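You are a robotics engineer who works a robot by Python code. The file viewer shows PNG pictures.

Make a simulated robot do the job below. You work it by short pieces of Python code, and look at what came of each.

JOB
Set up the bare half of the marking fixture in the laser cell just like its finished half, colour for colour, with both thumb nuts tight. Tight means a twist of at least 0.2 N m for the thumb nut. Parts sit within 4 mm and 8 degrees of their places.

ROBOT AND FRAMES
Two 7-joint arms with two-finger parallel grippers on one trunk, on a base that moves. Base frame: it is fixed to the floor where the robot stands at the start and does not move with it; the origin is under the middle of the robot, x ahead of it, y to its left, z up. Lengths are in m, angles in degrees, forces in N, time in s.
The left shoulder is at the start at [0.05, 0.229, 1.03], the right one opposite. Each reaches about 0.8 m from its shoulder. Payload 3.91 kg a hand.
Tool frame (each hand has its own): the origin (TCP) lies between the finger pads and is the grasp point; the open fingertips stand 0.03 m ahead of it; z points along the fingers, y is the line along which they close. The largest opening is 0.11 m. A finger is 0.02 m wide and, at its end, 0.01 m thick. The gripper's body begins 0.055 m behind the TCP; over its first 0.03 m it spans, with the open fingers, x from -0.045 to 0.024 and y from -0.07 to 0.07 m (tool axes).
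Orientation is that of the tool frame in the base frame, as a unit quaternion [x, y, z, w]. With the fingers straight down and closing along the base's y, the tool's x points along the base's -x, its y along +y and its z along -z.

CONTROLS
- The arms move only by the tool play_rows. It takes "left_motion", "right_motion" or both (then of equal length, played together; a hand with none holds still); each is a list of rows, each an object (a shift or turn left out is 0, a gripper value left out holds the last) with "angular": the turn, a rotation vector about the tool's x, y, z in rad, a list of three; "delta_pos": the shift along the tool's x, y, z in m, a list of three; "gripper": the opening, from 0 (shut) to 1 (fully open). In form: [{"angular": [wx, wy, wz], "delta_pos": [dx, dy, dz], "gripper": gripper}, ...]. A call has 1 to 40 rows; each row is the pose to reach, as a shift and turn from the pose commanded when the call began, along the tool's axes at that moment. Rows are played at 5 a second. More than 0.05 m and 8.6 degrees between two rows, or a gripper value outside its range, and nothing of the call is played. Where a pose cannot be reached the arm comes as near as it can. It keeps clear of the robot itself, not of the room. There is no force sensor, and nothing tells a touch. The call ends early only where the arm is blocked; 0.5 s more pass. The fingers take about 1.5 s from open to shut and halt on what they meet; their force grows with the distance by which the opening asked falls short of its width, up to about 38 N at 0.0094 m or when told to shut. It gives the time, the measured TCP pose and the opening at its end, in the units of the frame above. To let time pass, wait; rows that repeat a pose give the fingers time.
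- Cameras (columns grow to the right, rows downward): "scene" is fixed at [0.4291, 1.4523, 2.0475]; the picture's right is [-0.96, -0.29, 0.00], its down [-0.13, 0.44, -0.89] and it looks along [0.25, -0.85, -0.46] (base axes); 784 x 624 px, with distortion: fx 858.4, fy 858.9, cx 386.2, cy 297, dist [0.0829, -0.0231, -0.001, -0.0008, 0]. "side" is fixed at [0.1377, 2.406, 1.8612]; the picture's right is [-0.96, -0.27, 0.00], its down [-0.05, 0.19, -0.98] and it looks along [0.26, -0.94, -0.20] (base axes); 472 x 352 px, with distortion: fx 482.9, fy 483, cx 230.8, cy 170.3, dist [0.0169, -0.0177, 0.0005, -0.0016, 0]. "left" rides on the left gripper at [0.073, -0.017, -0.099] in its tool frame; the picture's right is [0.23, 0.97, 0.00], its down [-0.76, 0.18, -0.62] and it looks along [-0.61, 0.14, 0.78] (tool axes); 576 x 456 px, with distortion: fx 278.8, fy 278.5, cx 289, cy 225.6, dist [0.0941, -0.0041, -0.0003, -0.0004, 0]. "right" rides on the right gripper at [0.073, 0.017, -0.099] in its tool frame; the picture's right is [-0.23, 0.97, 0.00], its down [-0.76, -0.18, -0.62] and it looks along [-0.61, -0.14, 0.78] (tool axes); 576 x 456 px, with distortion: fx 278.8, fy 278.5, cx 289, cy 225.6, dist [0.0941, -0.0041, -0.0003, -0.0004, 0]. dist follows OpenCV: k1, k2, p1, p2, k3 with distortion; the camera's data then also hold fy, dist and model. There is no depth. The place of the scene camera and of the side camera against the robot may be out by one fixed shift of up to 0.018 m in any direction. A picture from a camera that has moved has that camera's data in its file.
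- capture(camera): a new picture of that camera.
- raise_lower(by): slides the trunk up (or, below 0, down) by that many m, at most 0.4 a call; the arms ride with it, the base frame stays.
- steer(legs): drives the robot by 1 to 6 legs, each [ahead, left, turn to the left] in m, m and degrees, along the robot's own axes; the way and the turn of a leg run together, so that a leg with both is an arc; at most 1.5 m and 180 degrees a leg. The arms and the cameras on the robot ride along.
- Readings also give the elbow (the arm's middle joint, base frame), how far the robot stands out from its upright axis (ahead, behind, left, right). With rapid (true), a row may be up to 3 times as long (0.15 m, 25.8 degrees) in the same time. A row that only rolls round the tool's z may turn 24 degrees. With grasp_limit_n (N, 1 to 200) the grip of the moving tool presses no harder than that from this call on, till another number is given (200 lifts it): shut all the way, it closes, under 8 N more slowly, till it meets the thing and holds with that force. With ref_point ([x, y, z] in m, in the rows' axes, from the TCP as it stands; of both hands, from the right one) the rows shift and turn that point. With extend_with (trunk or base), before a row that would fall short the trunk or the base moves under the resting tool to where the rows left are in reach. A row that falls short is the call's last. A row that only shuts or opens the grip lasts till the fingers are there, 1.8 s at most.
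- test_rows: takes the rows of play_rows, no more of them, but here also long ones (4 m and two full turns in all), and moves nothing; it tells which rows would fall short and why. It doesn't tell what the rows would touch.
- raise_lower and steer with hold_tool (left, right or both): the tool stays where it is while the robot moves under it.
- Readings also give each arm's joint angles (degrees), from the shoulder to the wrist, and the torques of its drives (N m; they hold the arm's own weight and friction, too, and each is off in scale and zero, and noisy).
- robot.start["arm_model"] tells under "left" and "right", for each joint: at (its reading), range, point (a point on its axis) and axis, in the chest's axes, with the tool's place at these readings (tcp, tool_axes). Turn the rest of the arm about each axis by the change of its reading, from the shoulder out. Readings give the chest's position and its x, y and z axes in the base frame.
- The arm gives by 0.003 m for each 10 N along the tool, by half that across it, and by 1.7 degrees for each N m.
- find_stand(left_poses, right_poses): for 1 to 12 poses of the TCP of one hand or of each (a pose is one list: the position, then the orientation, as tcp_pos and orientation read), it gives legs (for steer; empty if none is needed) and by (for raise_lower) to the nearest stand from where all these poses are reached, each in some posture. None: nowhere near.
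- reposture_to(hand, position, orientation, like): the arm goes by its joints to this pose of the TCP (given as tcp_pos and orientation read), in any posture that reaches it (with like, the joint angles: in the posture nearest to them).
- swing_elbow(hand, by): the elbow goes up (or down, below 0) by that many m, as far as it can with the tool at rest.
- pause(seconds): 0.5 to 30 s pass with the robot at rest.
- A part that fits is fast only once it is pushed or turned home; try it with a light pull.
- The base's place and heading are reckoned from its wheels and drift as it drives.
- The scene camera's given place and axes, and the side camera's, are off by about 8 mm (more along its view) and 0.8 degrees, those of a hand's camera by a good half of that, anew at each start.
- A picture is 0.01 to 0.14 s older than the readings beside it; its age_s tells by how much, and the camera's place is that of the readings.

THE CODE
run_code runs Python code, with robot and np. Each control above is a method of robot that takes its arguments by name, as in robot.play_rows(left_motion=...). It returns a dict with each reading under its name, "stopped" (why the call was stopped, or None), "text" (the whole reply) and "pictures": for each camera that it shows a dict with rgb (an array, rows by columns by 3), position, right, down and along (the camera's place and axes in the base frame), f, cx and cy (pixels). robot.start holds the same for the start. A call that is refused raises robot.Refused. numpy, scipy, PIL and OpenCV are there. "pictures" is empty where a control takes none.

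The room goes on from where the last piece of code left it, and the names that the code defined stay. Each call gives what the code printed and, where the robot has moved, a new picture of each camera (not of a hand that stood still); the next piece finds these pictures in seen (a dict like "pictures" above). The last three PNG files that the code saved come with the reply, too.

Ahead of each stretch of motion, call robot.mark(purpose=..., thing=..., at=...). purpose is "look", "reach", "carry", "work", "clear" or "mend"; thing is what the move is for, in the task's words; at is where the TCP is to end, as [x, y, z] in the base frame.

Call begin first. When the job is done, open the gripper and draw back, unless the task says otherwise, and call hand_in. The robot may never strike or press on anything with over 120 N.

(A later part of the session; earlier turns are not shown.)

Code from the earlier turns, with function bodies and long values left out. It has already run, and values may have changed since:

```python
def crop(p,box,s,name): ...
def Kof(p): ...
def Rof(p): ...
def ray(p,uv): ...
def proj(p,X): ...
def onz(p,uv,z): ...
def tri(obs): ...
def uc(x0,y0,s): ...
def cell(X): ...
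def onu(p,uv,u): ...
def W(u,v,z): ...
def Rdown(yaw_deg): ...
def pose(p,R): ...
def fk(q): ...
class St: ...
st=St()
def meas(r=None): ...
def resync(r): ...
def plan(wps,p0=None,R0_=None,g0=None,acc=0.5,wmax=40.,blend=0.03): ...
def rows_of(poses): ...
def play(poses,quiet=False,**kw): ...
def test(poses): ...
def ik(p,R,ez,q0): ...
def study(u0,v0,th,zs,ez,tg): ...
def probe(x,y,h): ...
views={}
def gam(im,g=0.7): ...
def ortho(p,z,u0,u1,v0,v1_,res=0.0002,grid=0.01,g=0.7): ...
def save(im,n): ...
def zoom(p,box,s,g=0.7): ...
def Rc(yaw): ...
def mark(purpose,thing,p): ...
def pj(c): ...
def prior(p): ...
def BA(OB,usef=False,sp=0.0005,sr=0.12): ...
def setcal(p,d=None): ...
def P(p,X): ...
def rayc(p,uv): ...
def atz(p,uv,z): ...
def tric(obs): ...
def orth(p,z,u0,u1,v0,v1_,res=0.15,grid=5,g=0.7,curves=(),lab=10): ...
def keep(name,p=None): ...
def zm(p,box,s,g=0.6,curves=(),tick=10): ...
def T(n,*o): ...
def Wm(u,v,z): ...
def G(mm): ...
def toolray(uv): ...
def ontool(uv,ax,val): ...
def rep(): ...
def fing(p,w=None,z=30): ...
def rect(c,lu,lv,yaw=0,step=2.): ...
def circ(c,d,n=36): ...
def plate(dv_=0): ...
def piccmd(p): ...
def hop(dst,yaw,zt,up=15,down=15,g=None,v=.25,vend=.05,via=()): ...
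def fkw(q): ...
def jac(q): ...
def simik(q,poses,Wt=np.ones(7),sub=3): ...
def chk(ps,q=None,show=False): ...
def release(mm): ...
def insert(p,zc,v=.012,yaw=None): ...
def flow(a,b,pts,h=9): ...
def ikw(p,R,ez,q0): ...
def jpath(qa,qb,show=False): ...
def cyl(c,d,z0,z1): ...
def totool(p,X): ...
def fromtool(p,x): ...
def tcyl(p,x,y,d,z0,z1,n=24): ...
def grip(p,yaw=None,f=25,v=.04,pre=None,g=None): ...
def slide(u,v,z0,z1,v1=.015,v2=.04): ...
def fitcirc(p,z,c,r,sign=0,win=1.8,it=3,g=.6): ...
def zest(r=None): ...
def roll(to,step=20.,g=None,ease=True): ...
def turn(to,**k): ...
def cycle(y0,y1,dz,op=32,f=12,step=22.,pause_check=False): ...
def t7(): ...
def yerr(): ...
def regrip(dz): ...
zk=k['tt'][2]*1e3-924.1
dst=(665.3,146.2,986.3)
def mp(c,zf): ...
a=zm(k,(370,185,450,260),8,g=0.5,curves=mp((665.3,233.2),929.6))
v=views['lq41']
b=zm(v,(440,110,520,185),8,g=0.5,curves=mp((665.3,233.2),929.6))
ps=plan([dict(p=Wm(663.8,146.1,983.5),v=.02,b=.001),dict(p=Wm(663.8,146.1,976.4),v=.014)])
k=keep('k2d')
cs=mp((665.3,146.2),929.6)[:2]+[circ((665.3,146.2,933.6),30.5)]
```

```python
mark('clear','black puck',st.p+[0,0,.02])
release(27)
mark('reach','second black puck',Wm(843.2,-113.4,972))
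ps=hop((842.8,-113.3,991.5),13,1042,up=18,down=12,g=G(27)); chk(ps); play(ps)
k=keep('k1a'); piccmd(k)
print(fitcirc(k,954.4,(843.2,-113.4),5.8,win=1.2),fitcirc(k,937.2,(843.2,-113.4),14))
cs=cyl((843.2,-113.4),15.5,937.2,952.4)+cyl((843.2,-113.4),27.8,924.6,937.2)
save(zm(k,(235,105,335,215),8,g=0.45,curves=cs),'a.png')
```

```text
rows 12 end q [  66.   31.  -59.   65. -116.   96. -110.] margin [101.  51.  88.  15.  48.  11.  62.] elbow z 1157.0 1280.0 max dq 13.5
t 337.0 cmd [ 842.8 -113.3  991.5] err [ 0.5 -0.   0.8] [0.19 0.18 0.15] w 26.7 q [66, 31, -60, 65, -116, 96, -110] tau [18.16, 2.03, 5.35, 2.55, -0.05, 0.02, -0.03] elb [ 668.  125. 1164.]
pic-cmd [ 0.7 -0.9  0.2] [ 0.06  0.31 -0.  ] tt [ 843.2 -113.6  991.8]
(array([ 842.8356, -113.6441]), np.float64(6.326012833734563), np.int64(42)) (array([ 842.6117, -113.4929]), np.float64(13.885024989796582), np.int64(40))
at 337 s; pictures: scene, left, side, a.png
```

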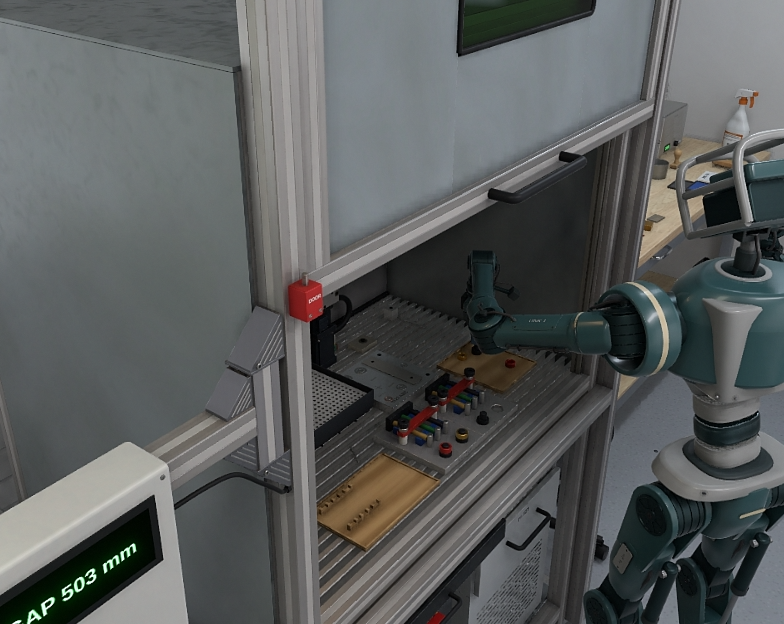

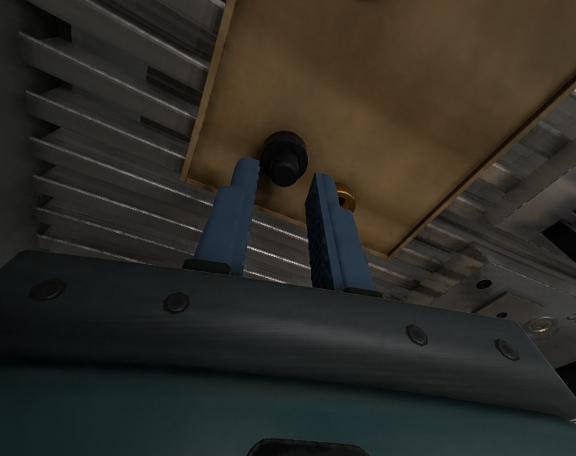

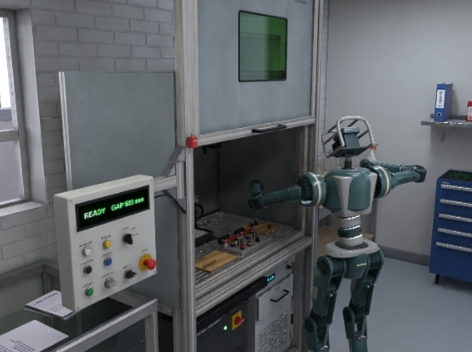

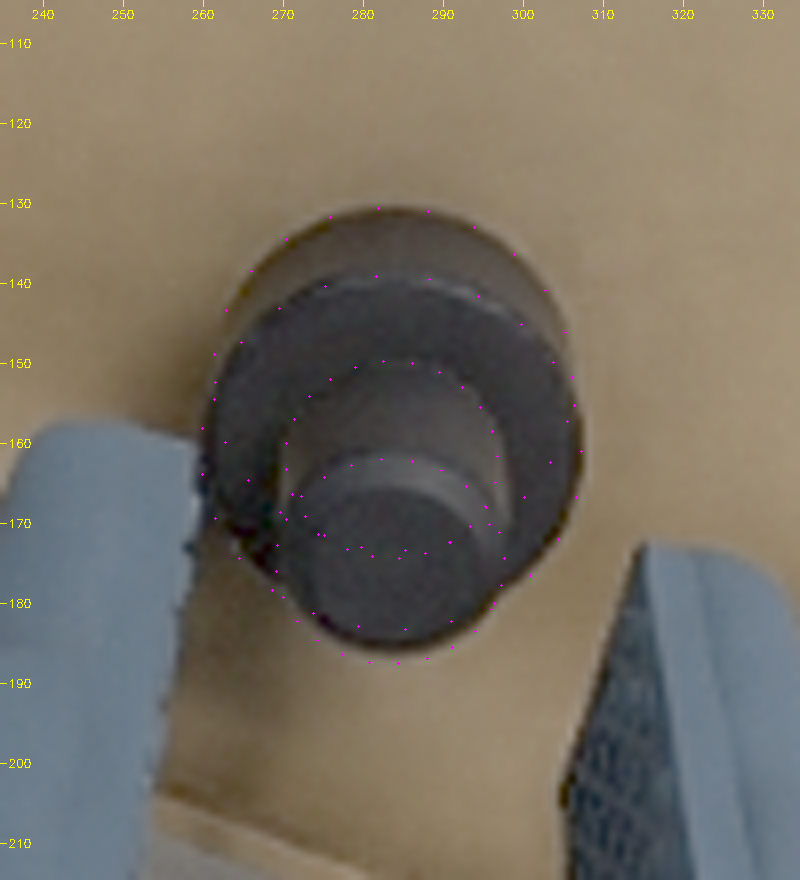

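```python
grip((843.1,-113.2,971.4),f=20,v=.05)
k=keep('k1b'); piccmd(k); zk=k['tt'][2]*1e3-924.1; print('zk',zk)
assert 0.013<st.last['left_width']<0.018
dst=(664.6,82.2,986.0)
ps=hop(dst,13,1036,up=15,down=12); chk(ps)
mark('carry','second black puck',Wm(664.6,82.2,976))
play(ps)
k=keep('k1c'); piccmd(k)
print('pocketR',fitcirc(k,933.6,(665.3,82.2),15.2))
cs=tcyl(k,0,0,27.8,zk-13.1,zk-.5)+tcyl(k,0,0,15.5,zk-28.3,zk-13.1)+[circ((665.3,82.2,933.6),30.3)]
a=zm(k,(240,115,330,215),7,g=0.5,curves=cs)
b=zm(k,(340,160,450,260),7,g=0.5,curves=cyl((665.3,146.2),15.5,942.4,957)+cyl((665.3,146.2),27.8,933.6,942.4))
save(np.hstack([a,b]),'a.png')
```

```text
t 339.0 cmd [ 843.1 -113.2  971.4] err [ 1.1 -0.1  2. ] [0.19 0.18 0.15] w 14.5 q [64, 31, -61, 63, -116, 93, -110] tau [18.4, 2.45, 5.75, 2.82, 0.05, 0.09, -0.08] elb [ 664.  126. 1156.]
pic-cmd [ 0.3 -0.2  1.5] [0.17 0.17 0.06] tt [ 843.6 -113.3  972.6]
zk 48.4686902582838
rows 11 end q [  39.   80.  -54.  127. -105.   84.  -91.] margin [102.  54.  87.  16.  48.  12.  62.] elbow z 1155.0 1220.0 max dq 14.6
t 341.6 cmd [664.6  82.2 986. ] err [ 1.1 -0.2  0.9] [0.19 0.18 0.15] w 14.4 q [38, 80, -53, 127, -105, 84, -91] tau [7.45, 8.77, 6.09, 1.37, -0.04, -0.05, -0.1] elb [ 574.  363. 1215.]
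pic-cmd [ 1.3 -0.4  0.2] [0.27 0.3  0.02] tt [665.4  82.  986.4]
pocketR (array([665.3474,  82.4179]), np.float64(14.798675029060629), np.int64(35))
at 342 s; pictures: scene, left, side, a.png
```

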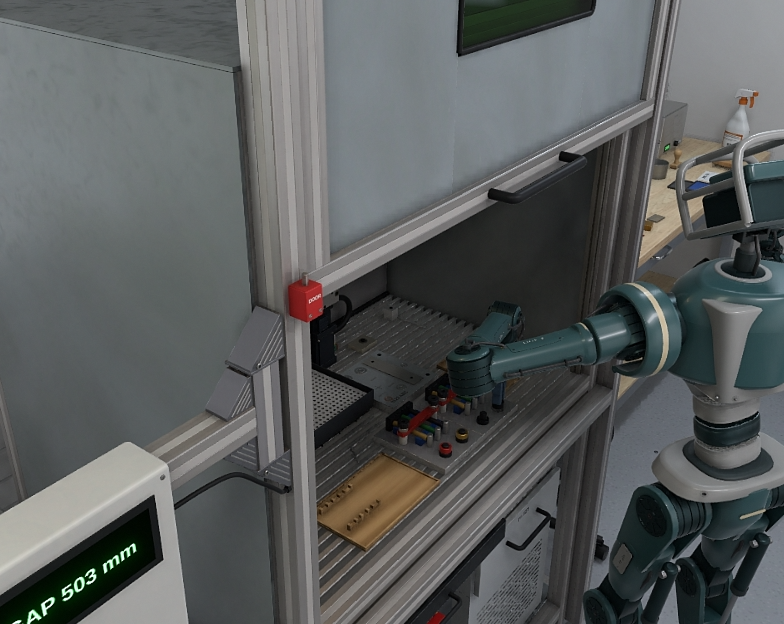

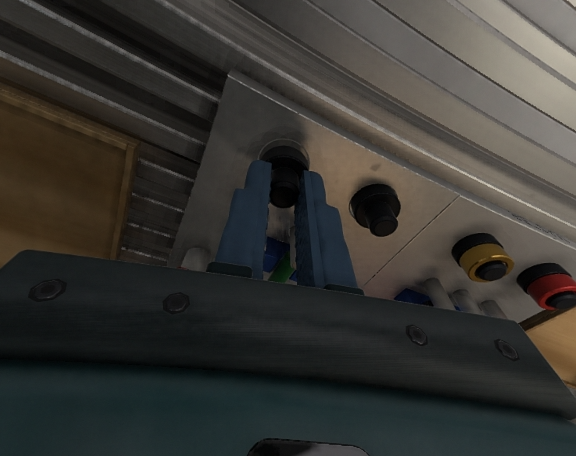

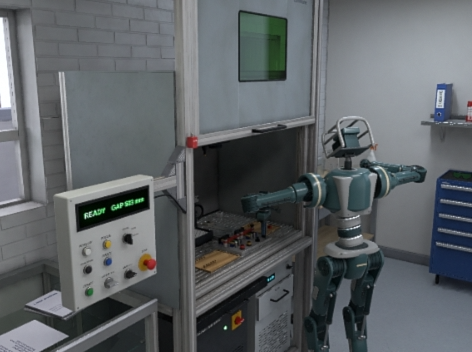

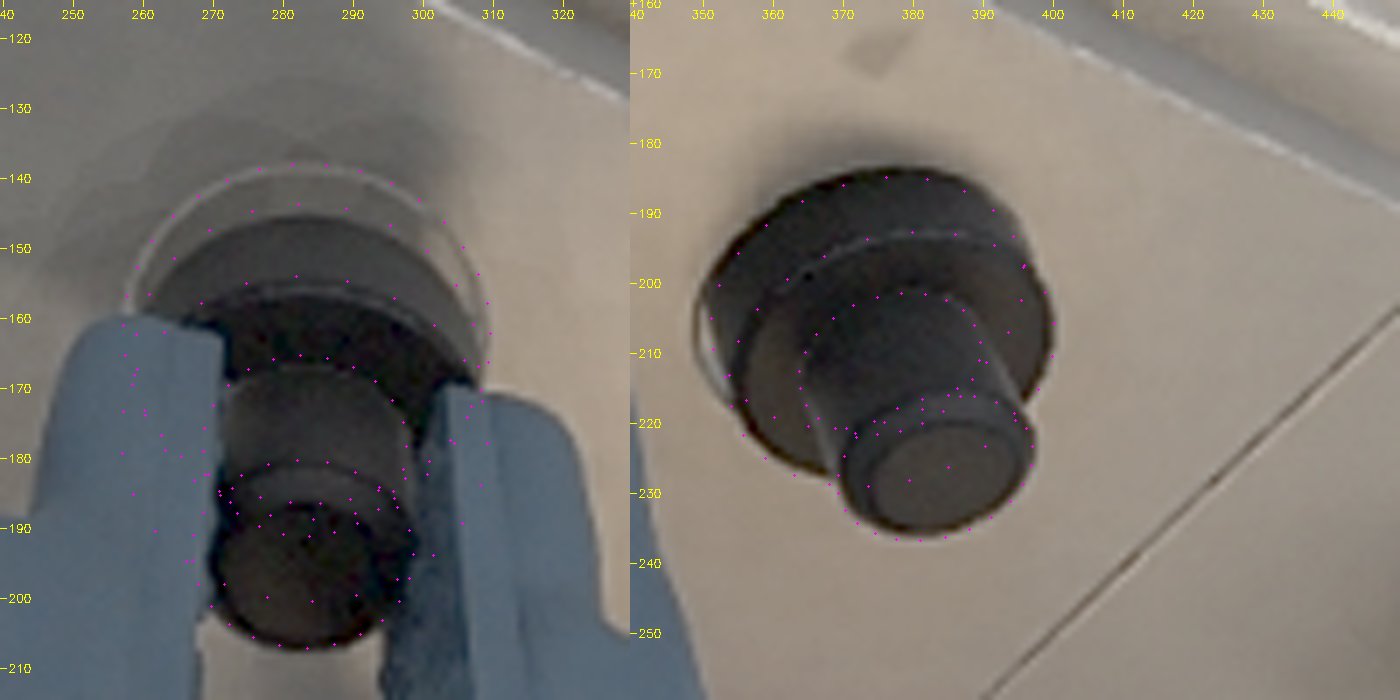

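```python
mark('carry','second black puck',Wm(664.0,82.3,976.6))
ps=plan([dict(p=Wm(664.0,82.3,983.5),v=.02,b=.001),dict(p=Wm(664.0,82.3,976.6),v=.014)])
play(ps); k=keep('k1d'); piccmd(k); print(zest())
cs=mp((665.3,82.3),929.3)[:2]+[circ((665.3,82.3,933.6),30.5)]
a=np.hstack([zm(views['k1c'],(240,115,330,215),7,g=0.5),zm(k,(240,115,330,215),7,g=0.5,curves=cs)]); save(a,'a.png')
for n in ['k2a','k2b','ln0']:
    v=views[n]; print(n,'red',fitcirc(v,936,(743.4,-112.5),12.7),fitcirc(v,936,(743.4,-112.5),8.7))
for n in ['k2a','ln0','rr17']:
    v=views[n]; print(n,'gold',fitcirc(v,936,(858.5,-67.8),12.7),fitcirc(v,936,(858.5,-67.8),8.7))
```

```text
t 342.6 cmd [664.   82.3 976.6] err [ 2.6 -0.2  1.1] [0.19 0.18 0.15] w 14.4 q [37, 79, -54, 126, -106, 83, -91] tau [6.99, 9.54, 5.83, 1.32, 0.0, -0.04, -0.04] elb [ 572.  363. 1214.]
pic-cmd [ 1.8 -0.2  1.6] [0.11 0.15 0.08] tt [665.5  82.2 977.5]
(977.7, np.float64(977.3))
k2a red (array([ 743.556 , -112.4894]), np.float64(12.622539932674618), np.int64(38)) (array([ 742.5255, -112.2093]), np.float64(8.725020017806353), np.int64(45))
k2b red (array([ 743.1261, -112.2884]), np.float64(12.410213524044122), np.int64(49)) (array([ 742.2944, -112.2745]), np.float64(8.747843938637724), np.int64(50))
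ln0 red None None
k2a gold (array([858.5   , -67.7581]), np.float64(12.284220220708809), np.int64(32)) (array([857.4301, -67.7503]), np.float64(8.228396178305351), np.int64(39))
ln0 gold (array([858.6774, -67.8383]), np.float64(12.488830211639726), np.int64(45)) (array([858.0883, -67.928 ]), np.float64(8.266019776921425), np.int64(64))
rr17 gold (array([857.5697, -68.4351]), np.float64(12.230973624319605), np.int64(46)) (array([857.7683, -68.5222]), np.float64(9.308466332057545), np.int64(35))
at 343 s; pictures: scene, left, side, a.png
```

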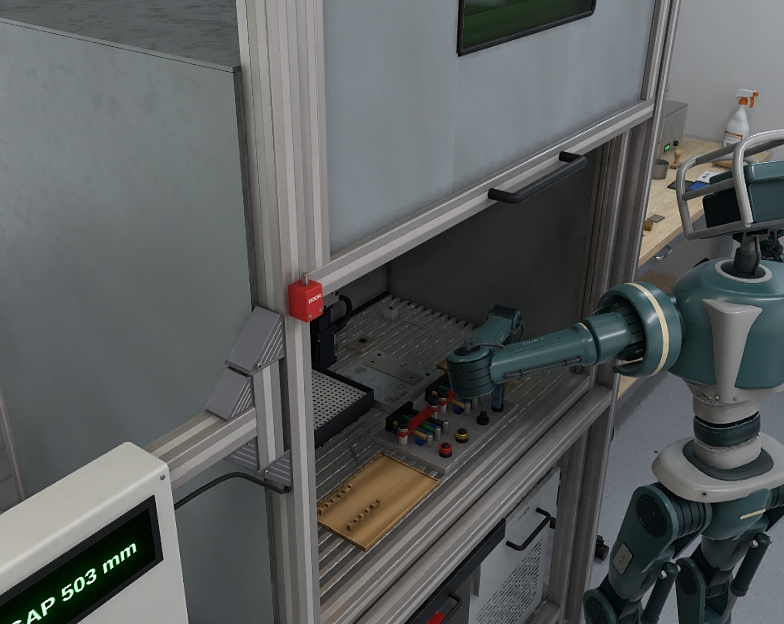

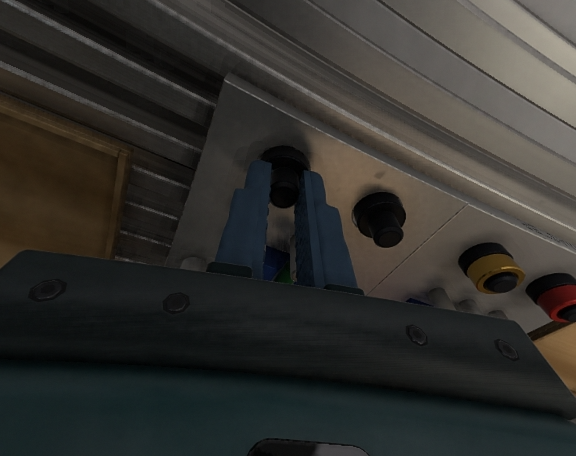

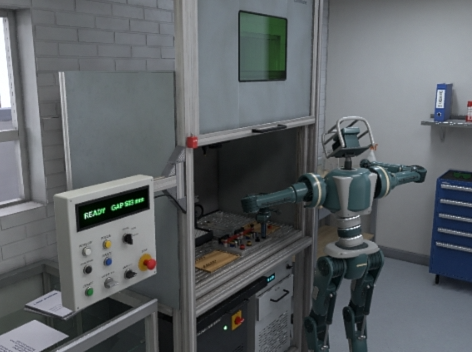

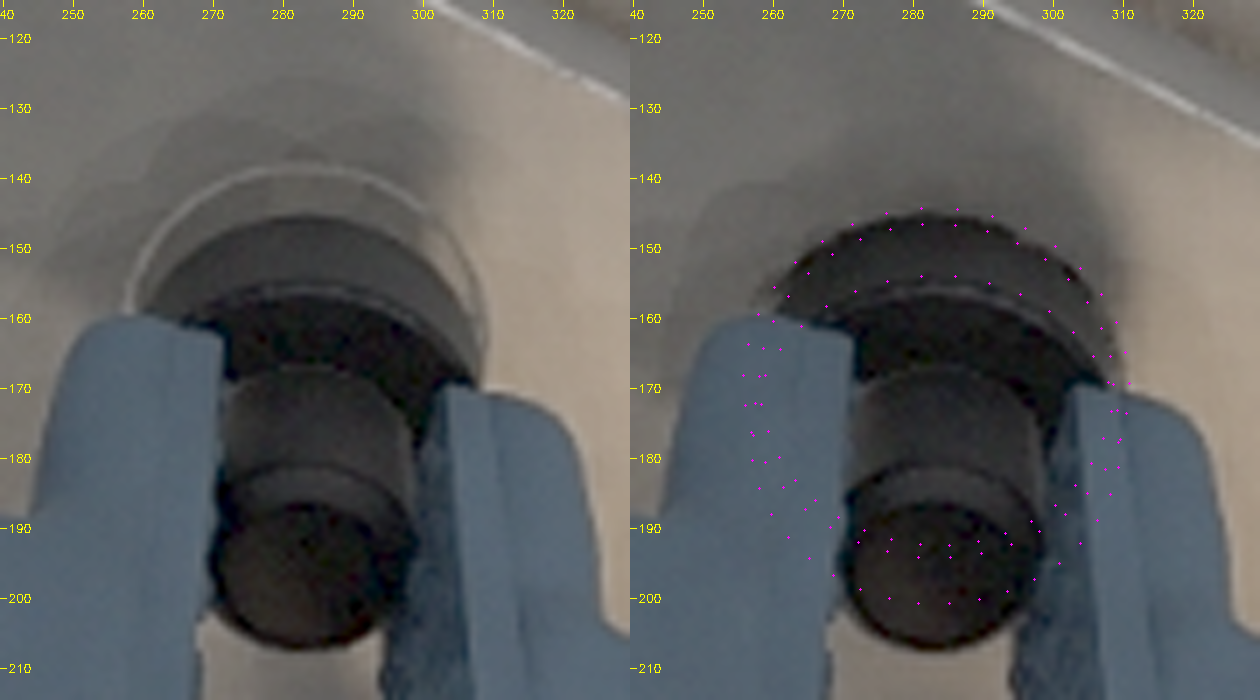

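```python
mark('clear','second black puck',st.p+[0,0,.02])
release(27)
mark('reach','red ring',Wm(743.2,-112.4,957.5))
ps=hop((742.9,-112.3,975),13,1022,up=18,down=12,g=G(35)); chk(ps); 
print(np.round([cell(p[0])*1e3 for p in ps],0))
play(ps)
k=keep('ra'); piccmd(k)
print(fitcirc(k,936,(743.4,-112.5),12.7),fitcirc(k,936,(743.4,-112.5),8.7))
cs=cyl((743.2,-112.4),25.2,924.6,935.6)+[circ((743.2,-112.4,936),17.3)]
save(zm(k,(235,115,335,225),8,g=0.55,curves=cs),'a.png')
```

```text
rows 10 end q [  57.   37.  -59.   92. -116.   99.  -91.] margin [104.  60.  88.  16.  48.  11.  81.] elbow z 1128.0 1218.0 max dq 11.0
[[ 664.   82.  985.]
 [ 664.   82. 1002.]
 [ 671.   65. 1022.]
 [ 688.   23. 1022.]
 [ 706.  -21. 1022.]
 [ 724.  -65. 1022.]
 [ 740. -105. 1017.]
 [ 743. -112.  993.]
 [ 743. -112.  982.]
 [ 743. -112.  975.]]
t 345.6 cmd [ 742.9 -112.3  975. ] err [-0.6  0.5  1.4] [-0.36  0.01  0.15] w 35.8 q [57, 38, -61, 92, -115, 97, -91] tau [14.95, 3.59, 5.89, 3.08, 0.04, -0.01, -0.11] elb [ 654.  176. 1136.]
pic-cmd [0.3 0.5 0.4] [-0.28  0.1  -0.1 ] tt [ 742.8 -111.9  975.6]
(array([ 742.2753, -112.3045]), np.float64(12.858088668201853), np.int64(43)) (array([ 741.9158, -112.1775]), np.float64(8.35764624144515), np.int64(49))
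at 346 s; pictures: scene, left, side, a.png
```

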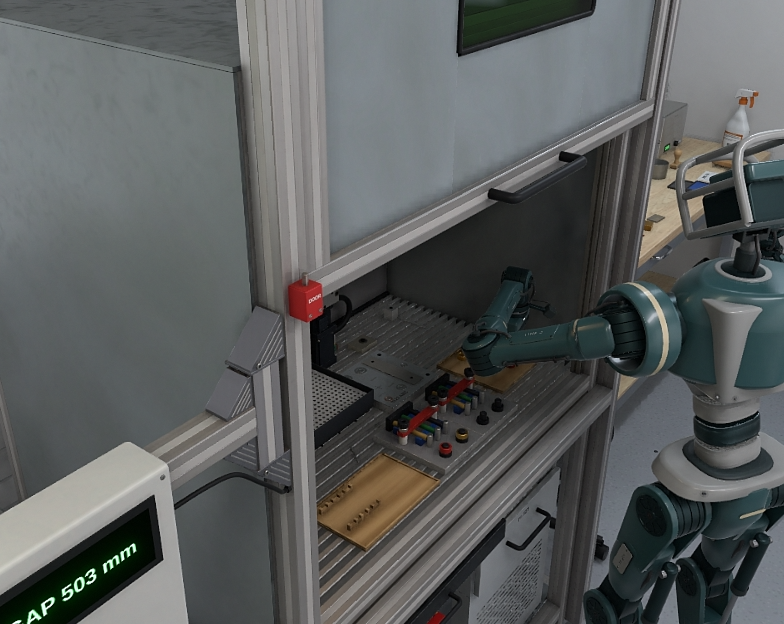

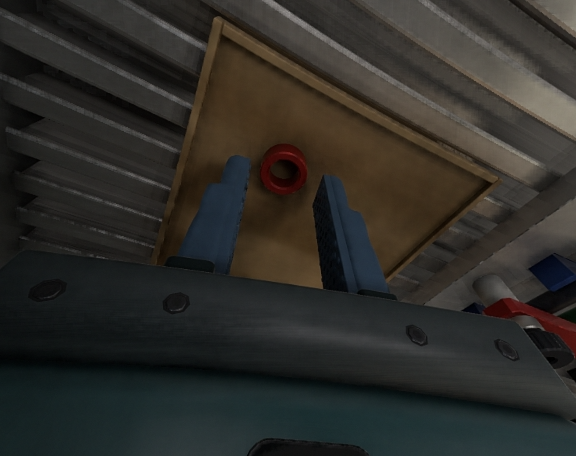

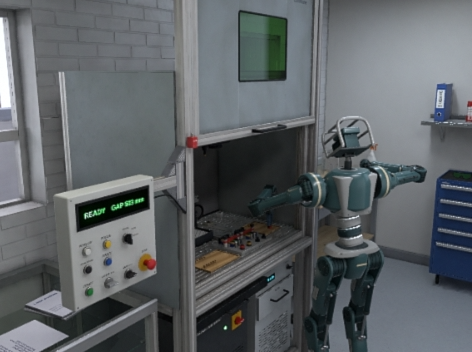

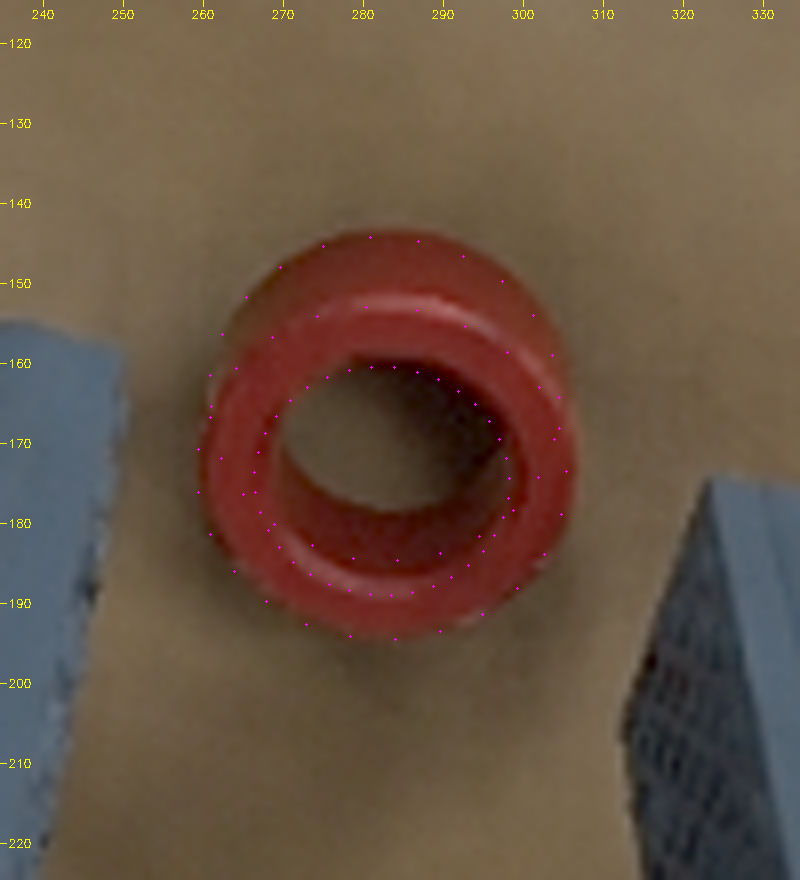

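```python
grip((742.7,-112.5,957.0),f=15,v=.05)
k=keep('rb'); piccmd(k); zr=k['tt'][2]*1e3-924.1; print('zr',zr)
assert 0.022<st.last['left_width']<0.028
dst=(664.6,146.2,996.0)
ps=hop(dst,13,1028,up=15,down=8); chk(ps)
mark('carry','red ring',Wm(664.6,146.2,976))
play(ps)
k=keep('rc'); piccmd(k); zt_=k['tt'][2]*1e3-zr+11.9
print('ring',fitcirc(k,zt_,k['tt'][:2]*1e3,12.6),fitcirc(k,zt_,k['tt'][:2]*1e3,8.4))
cs=tcyl(k,0,0,25.2,zr-11.5,zr-.5)+cyl((665.3,146.2),27.8,933.6,942.4)+[circ((665.3,146.2,958.8),11.6)]
save(np.hstack([zm(k,(240,115,330,225),7,g=0.55),zm(k,(240,115,330,225),7,g=0.55,curves=cs)]),'a.png')
```

```text
t 347.6 cmd [ 742.7 -112.5  957. ] err [-0.4 -0.8  0.1] [-0.25  0.04  0.03] w 25.1 q [56, 38, -62, 91, -116, 95, -92] tau [15.57, 2.71, 5.96, 2.7, 0.07, 0.07, -0.05] elb [ 649.  170. 1129.]
pic-cmd [ 0.2 -0.9 -1.4] [-0.39  0.1  -0.02] tt [ 742.7 -113.1  956.6]
zr 32.4544631698559
rows 11 end q [  38.   96.  -56.  128.  -98.   73. -101.] margin [104.  50.  86.  15.  48.  11.  70.] elbow z 1129.0 1285.0 max dq 12.2
t 350.3 cmd [664.6 146.2 996. ] err [0.2 1.2 0.5] [0.08 0.14 0.03] w 25.1 q [37, 95, -57, 128, -99, 72, -101] tau [6.03, 10.91, 6.0, 1.0, 0.15, 0.18, 0.03] elb [ 532.  398. 1281.]
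pic-cmd [-0.1  1.   0.1] [ 0.04  0.15 -0.05] tt [664.7 147.  996.2]
ring (array([664.7583, 147.0517]), np.float64(12.90657037015015), np.int64(48)) (array([664.7311, 146.861 ]), np.float64(8.366206577066523), np.int64(62))
at 350 s; pictures: scene, left, side, a.png
```

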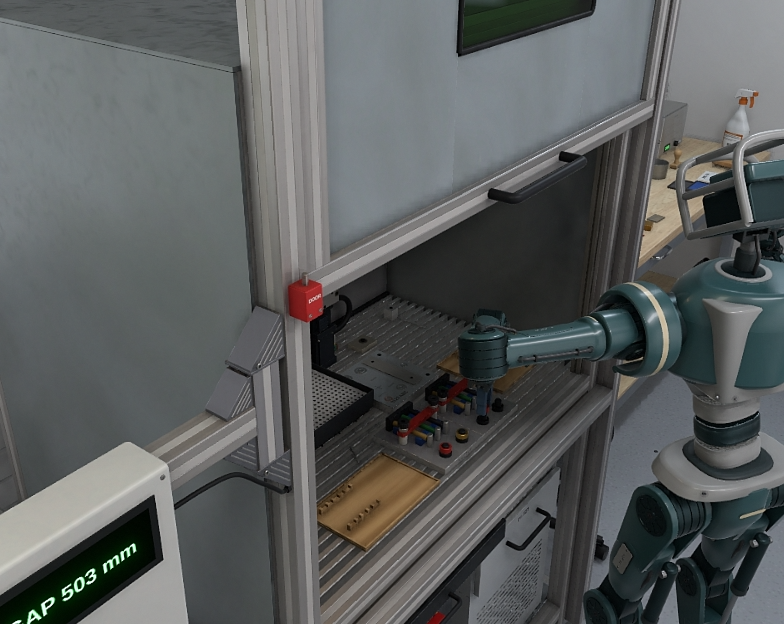

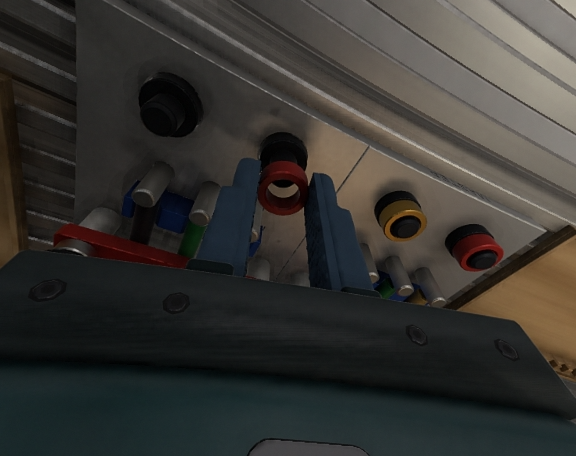

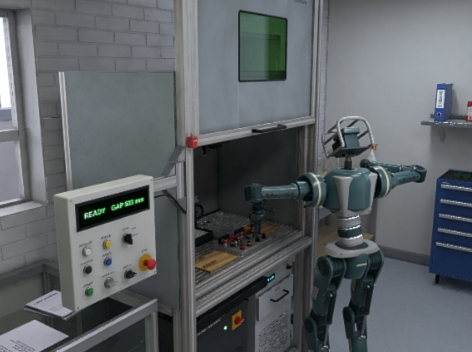

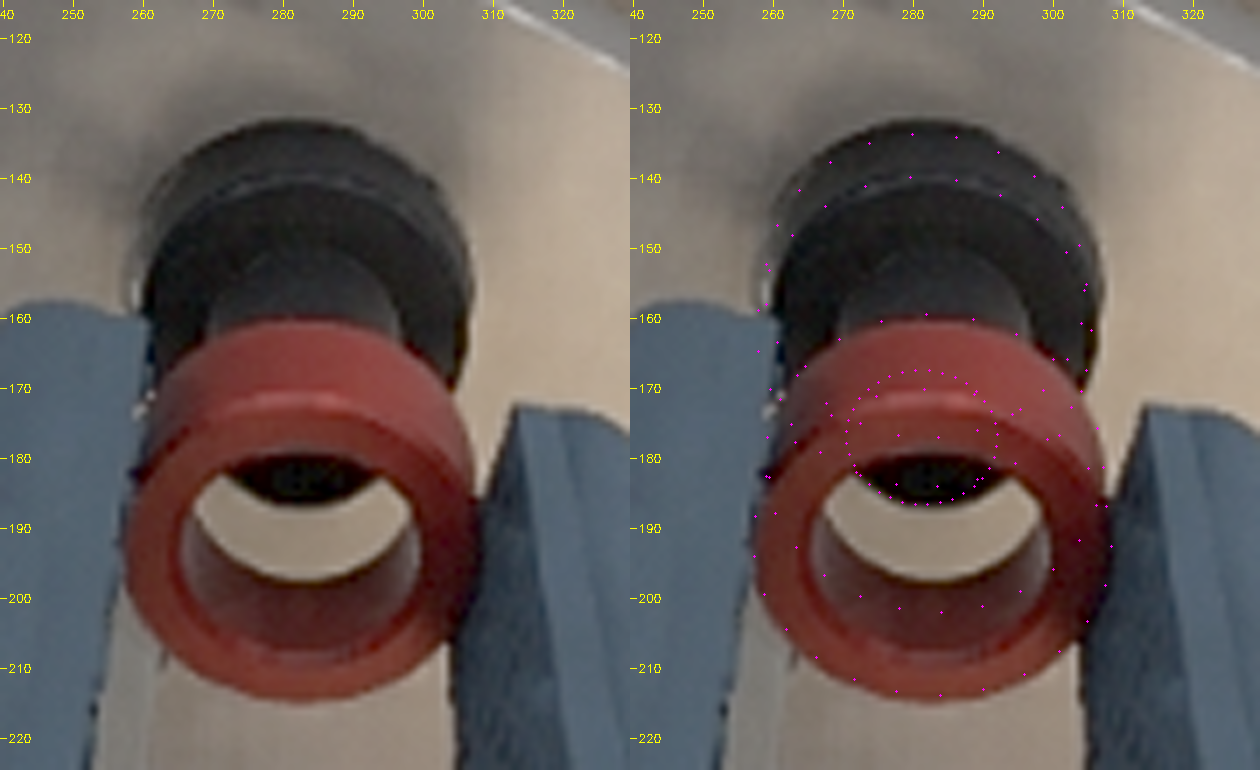

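```python
mark('carry','red ring',Wm(665.0,145.9,974.8))
ps=plan([dict(p=Wm(665.0,145.9,992.5),v=.02,b=.001),dict(p=Wm(665.0,145.9,986),v=.014,b=0),dict(p=Wm(665.0,145.9,974.8),v=.022)])
play(ps); k=keep('rd'); piccmd(k); print(zest())
cs=cyl((665.3,146.4),27.8,933.6,942.4)+[circ((665.3,146.4,958.8),11.6)]
save(np.hstack([zm(k,(240,115,330,225),7,g=0.55),zm(k,(240,115,330,225),7,g=0.55,curves=cs)]),'a.png')
```

```text
t 351.7 cmd [665.  145.9 974.8] err [-0.1 -0.6  2.5] [ 0.25 -0.04  0.03] w 25.1 q [35, 94, -58, 127, -102, 70, -100] tau [4.37, 10.17, 4.62, 1.31, 0.15, 0.07, 0.01] elb [ 536.  396. 1275.]
pic-cmd [0.  0.3 1.9] [ 0.12 -0.02 -0.01] tt [665.  145.8 976.3]
(977.3, np.float64(977.1))
at 352 s; pictures: scene, left, side, a.png
```

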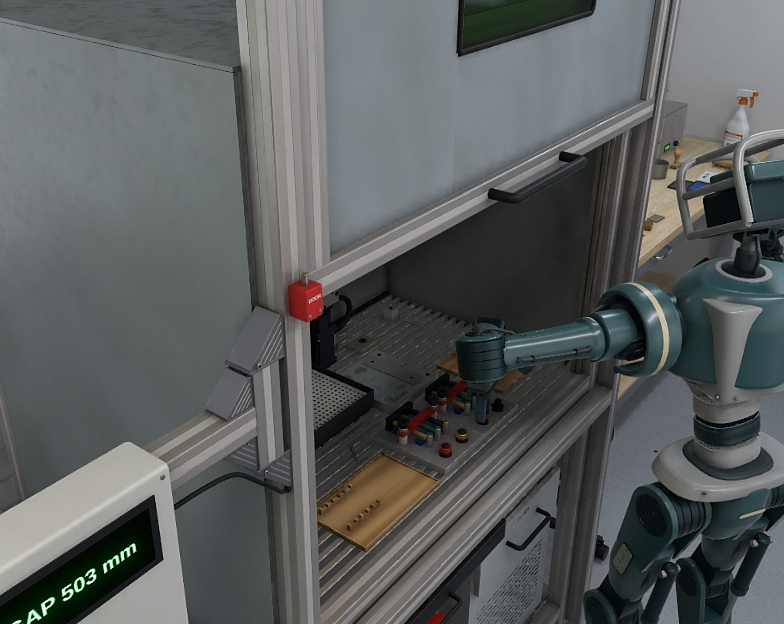

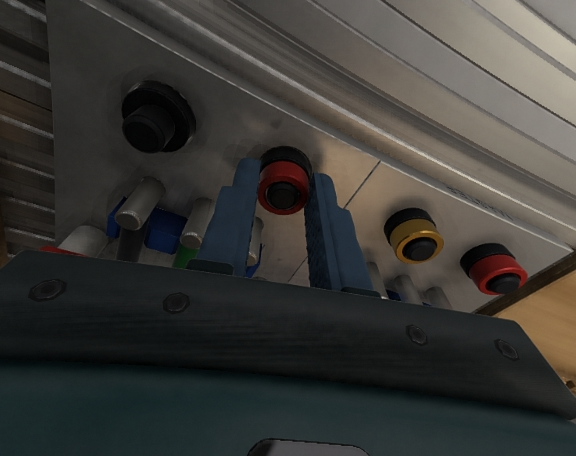

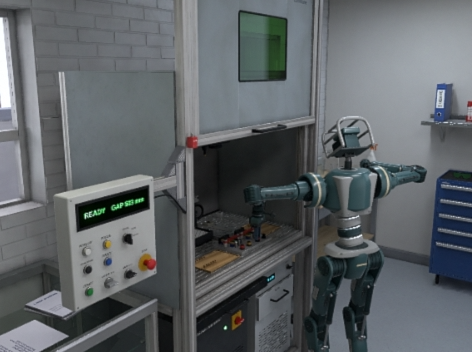

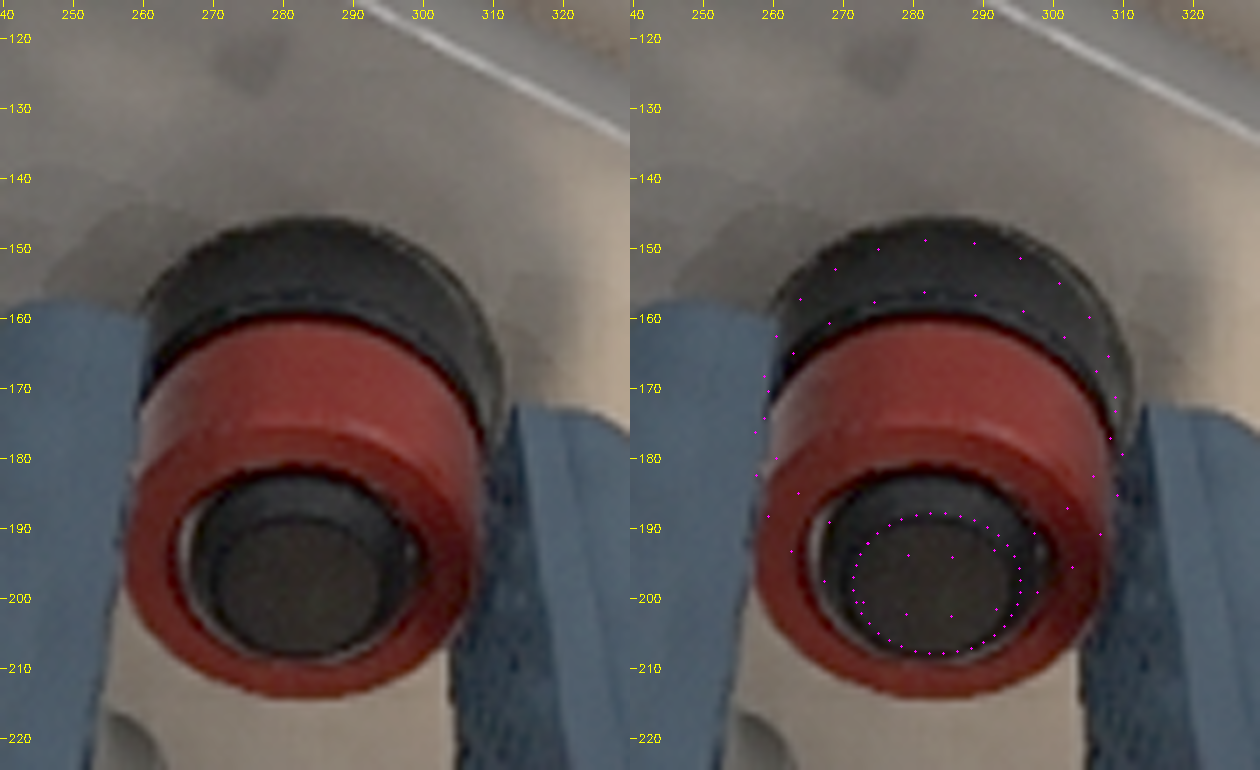

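```python
mark('clear','red ring',st.p+[0,0,.02])
release(35); k=keep('re')
mark('reach','gold ring',Wm(858.3,-67.8,957.5))
ps=hop((858.0,-67.7,975),13,1045,up=18,down=12,g=G(35)); chk(ps); 
print(np.round([cell(p[0])*1e3 for p in ps],0))
play(ps)
k=keep('ga'); piccmd(k)
print(fitcirc(k,936,(858.3,-67.8),12.7),fitcirc(k,936,(858.3,-67.8),8.5))
cs=cyl((858.3,-67.8),25.2,924.6,935.6)+[circ((858.3,-67.8,936),17.3)]
save(np.hstack([zm(views['re'],(235,115,335,225),7,g=0.55),zm(k,(235,115,335,225),7,g=0.55,curves=cs)]),'a.png')
```

```text
rows 12 end q [  62.   36.  -57.   66. -117.   95. -114.] margin [102.  51.  90.  15.  47.  11.  58.] elbow z 1149.0 1283.0 max dq 12.6
[[ 665.  146.  984.]
 [ 665.  146. 1002.]
 [ 669.  142. 1035.]
 [ 699.  108. 1045.]
 [ 733.   71. 1045.]
 [ 766.   34. 1045.]
 [ 799.   -2. 1045.]
 [ 832.  -39. 1045.]
 [ 857.  -67. 1025.]
 [ 858.  -68.  995.]
 [ 858.  -68.  982.]
 [ 858.  -68.  975.]]
t 355.0 cmd [858.  -67.7 975. ] err [0.2 0.6 1. ] [0.22 0.07 0.03] w 35.2 q [63, 37, -58, 66, -116, 94, -114] tau [17.26, 4.29, 5.73, 3.34, -0.03, 0.05, 0.0] elb [ 664.  159. 1154.]
pic-cmd [-0.1 -0.7 -0. ] [-0.05  0.07 -0.05] tt [858.  -67.7 975.3]
(array([858.7668, -68.1085]), np.float64(12.532262991441279), np.int64(46)) (array([857.9482, -68.4473]), np.float64(8.263594702237942), np.int64(60))
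at 355 s; pictures: scene, left, side, a.png
```

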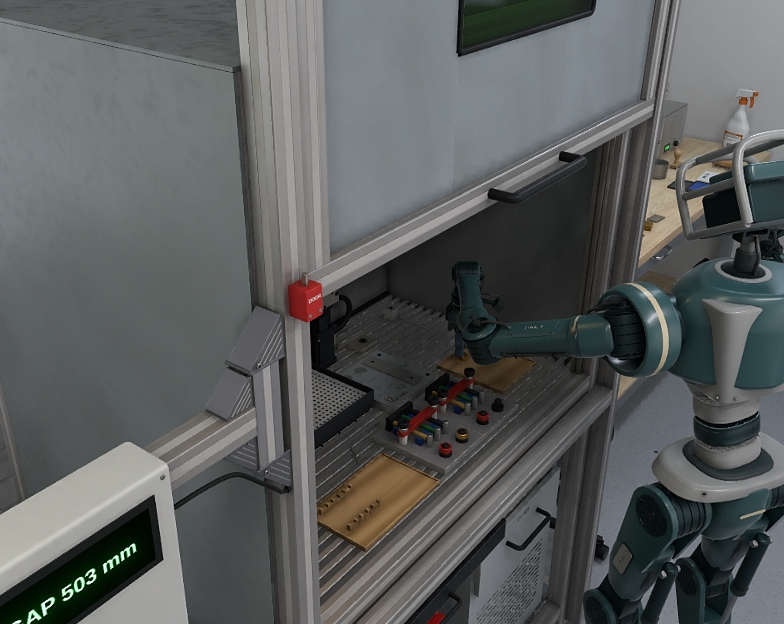

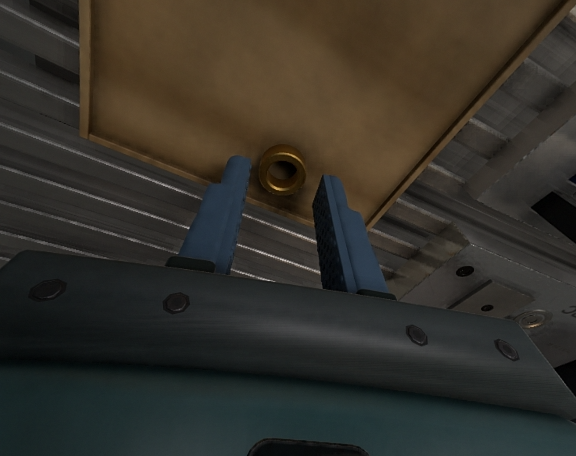

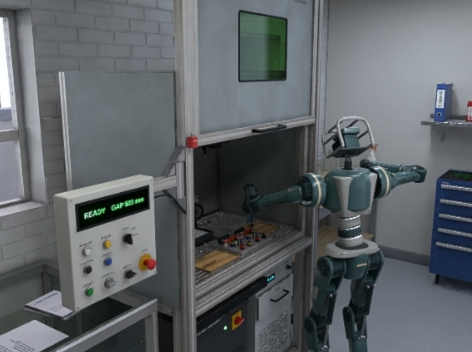

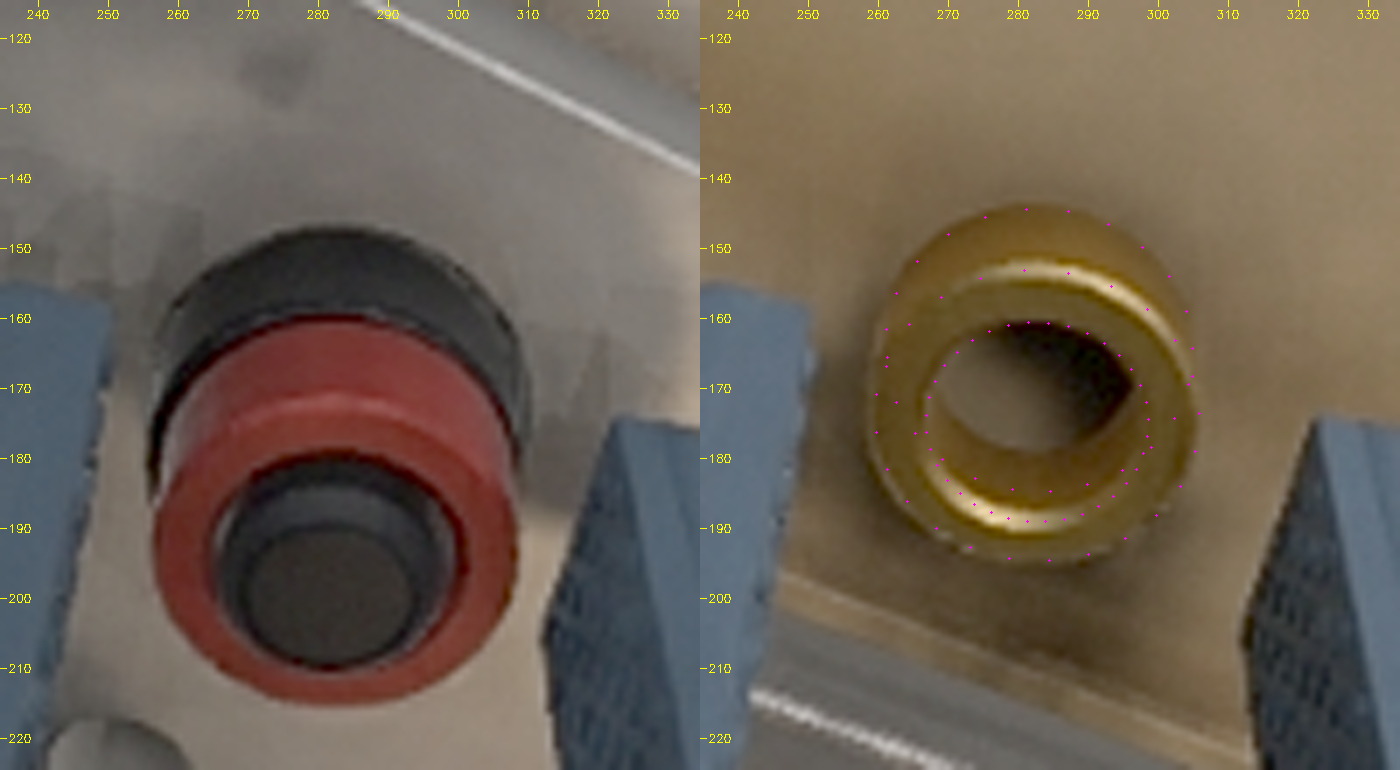

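```python
k=views['ga']
rim=[atz(k,uv,0.932)*1e3 for uv in [(250,198.5),(280,209),(308,220)]]; print(np.round(rim,1))
assert min(r[0] for r in rim)>877.5
grip((858.2,-68.2,957.2),f=15,v=.05)
k=keep('gb'); piccmd(k); zr=k['tt'][2]*1e3-924.1; print('zr',zr)
assert 0.022<st.last['left_width']<0.028
dst=(664.8,82.3,996.0)
ps=hop(dst,13,1042,up=15,down=8); chk(ps); print(np.round([cell(p[0])*1e3 for p in ps],0))
mark('carry','gold ring',Wm(664.8,82.3,975))
play(ps)
k=keep('gc'); piccmd(k); zt_=k['tt'][2]*1e3-zr+11.9
print('ring',fitcirc(k,zt_,k['tt'][:2]*1e3,12.6),fitcirc(k,zt_,k['tt'][:2]*1e3,8.4))
cs=tcyl(k,0,0,25.2,zr-11.5,zr-.5)+cyl((665.5,82.3),27.8,933.6,942.4)+[circ((665.5,82.3,958.8),11.6)]
save(np.hstack([zm(k,(240,115,330,225),7,g=0.55),zm(k,(240,115,330,225),7,g=0.55,curves=cs)]),'a.png')
```

```text
[[882.8 -77.7 932. ]
 [881.9 -58.4 932. ]
 [881.8 -38.8 932. ]]
t 356.7 cmd [858.2 -68.2 957.2] err [ 0.7 -0.1 -0.4] [ 0.25 -0.04  0.03] w 25.1 q [61, 36, -59, 65, -116, 92, -114] tau [17.94, 3.61, 5.46, 3.11, 0.07, 0.09, -0.08] elb [ 660.  157. 1150.]
pic-cmd [-0.9 -0.1 -0.9] [ 0.07 -0.02  0.07] tt [858.2 -68.3 956.8]
zr 32.65324716760722
rows 11 end q [  40.   80.  -52.  128. -103.   85.  -92.] margin [103.  59.  88.  15.  48.  12.  58.] elbow z 1149.0 1222.0 max dq 13.1
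[[ 858.  -68.  966.]
 [ 858.  -68.  984.]
 [ 857.  -68. 1018.]
 [ 830.  -46. 1042.]
 [ 792.  -17. 1042.]
 [ 755.   12. 1042.]
 [ 718.   41. 1042.]
 [ 681.   69. 1041.]
 [ 665.   82. 1019.]
 [ 665.   82. 1003.]
 [ 665.   82.  996.]]
t 359.4 cmd [664.8  82.3 996. ] err [0.8 0.7 1. ] [0.19 0.18 0.03] w 0.0 q [38, 80, -51, 128, -104, 85, -92] tau [6.7, 8.85, 5.39, 1.32, -0.09, -0.07, -0.06] elb [ 573.  366. 1219.]
pic-cmd [0.1 1.4 1.4] [ 0.15  0.17 -0.06] tt [665.1  83.  996.8]
ring (array([666.181 ,  82.6177]), np.float64(13.364387367401541), np.int64(27)) (array([665.7271,  82.1993]), np.float64(7.499828863847479), np.int64(28))
at 359 s; pictures: scene, left, side, a.png
```

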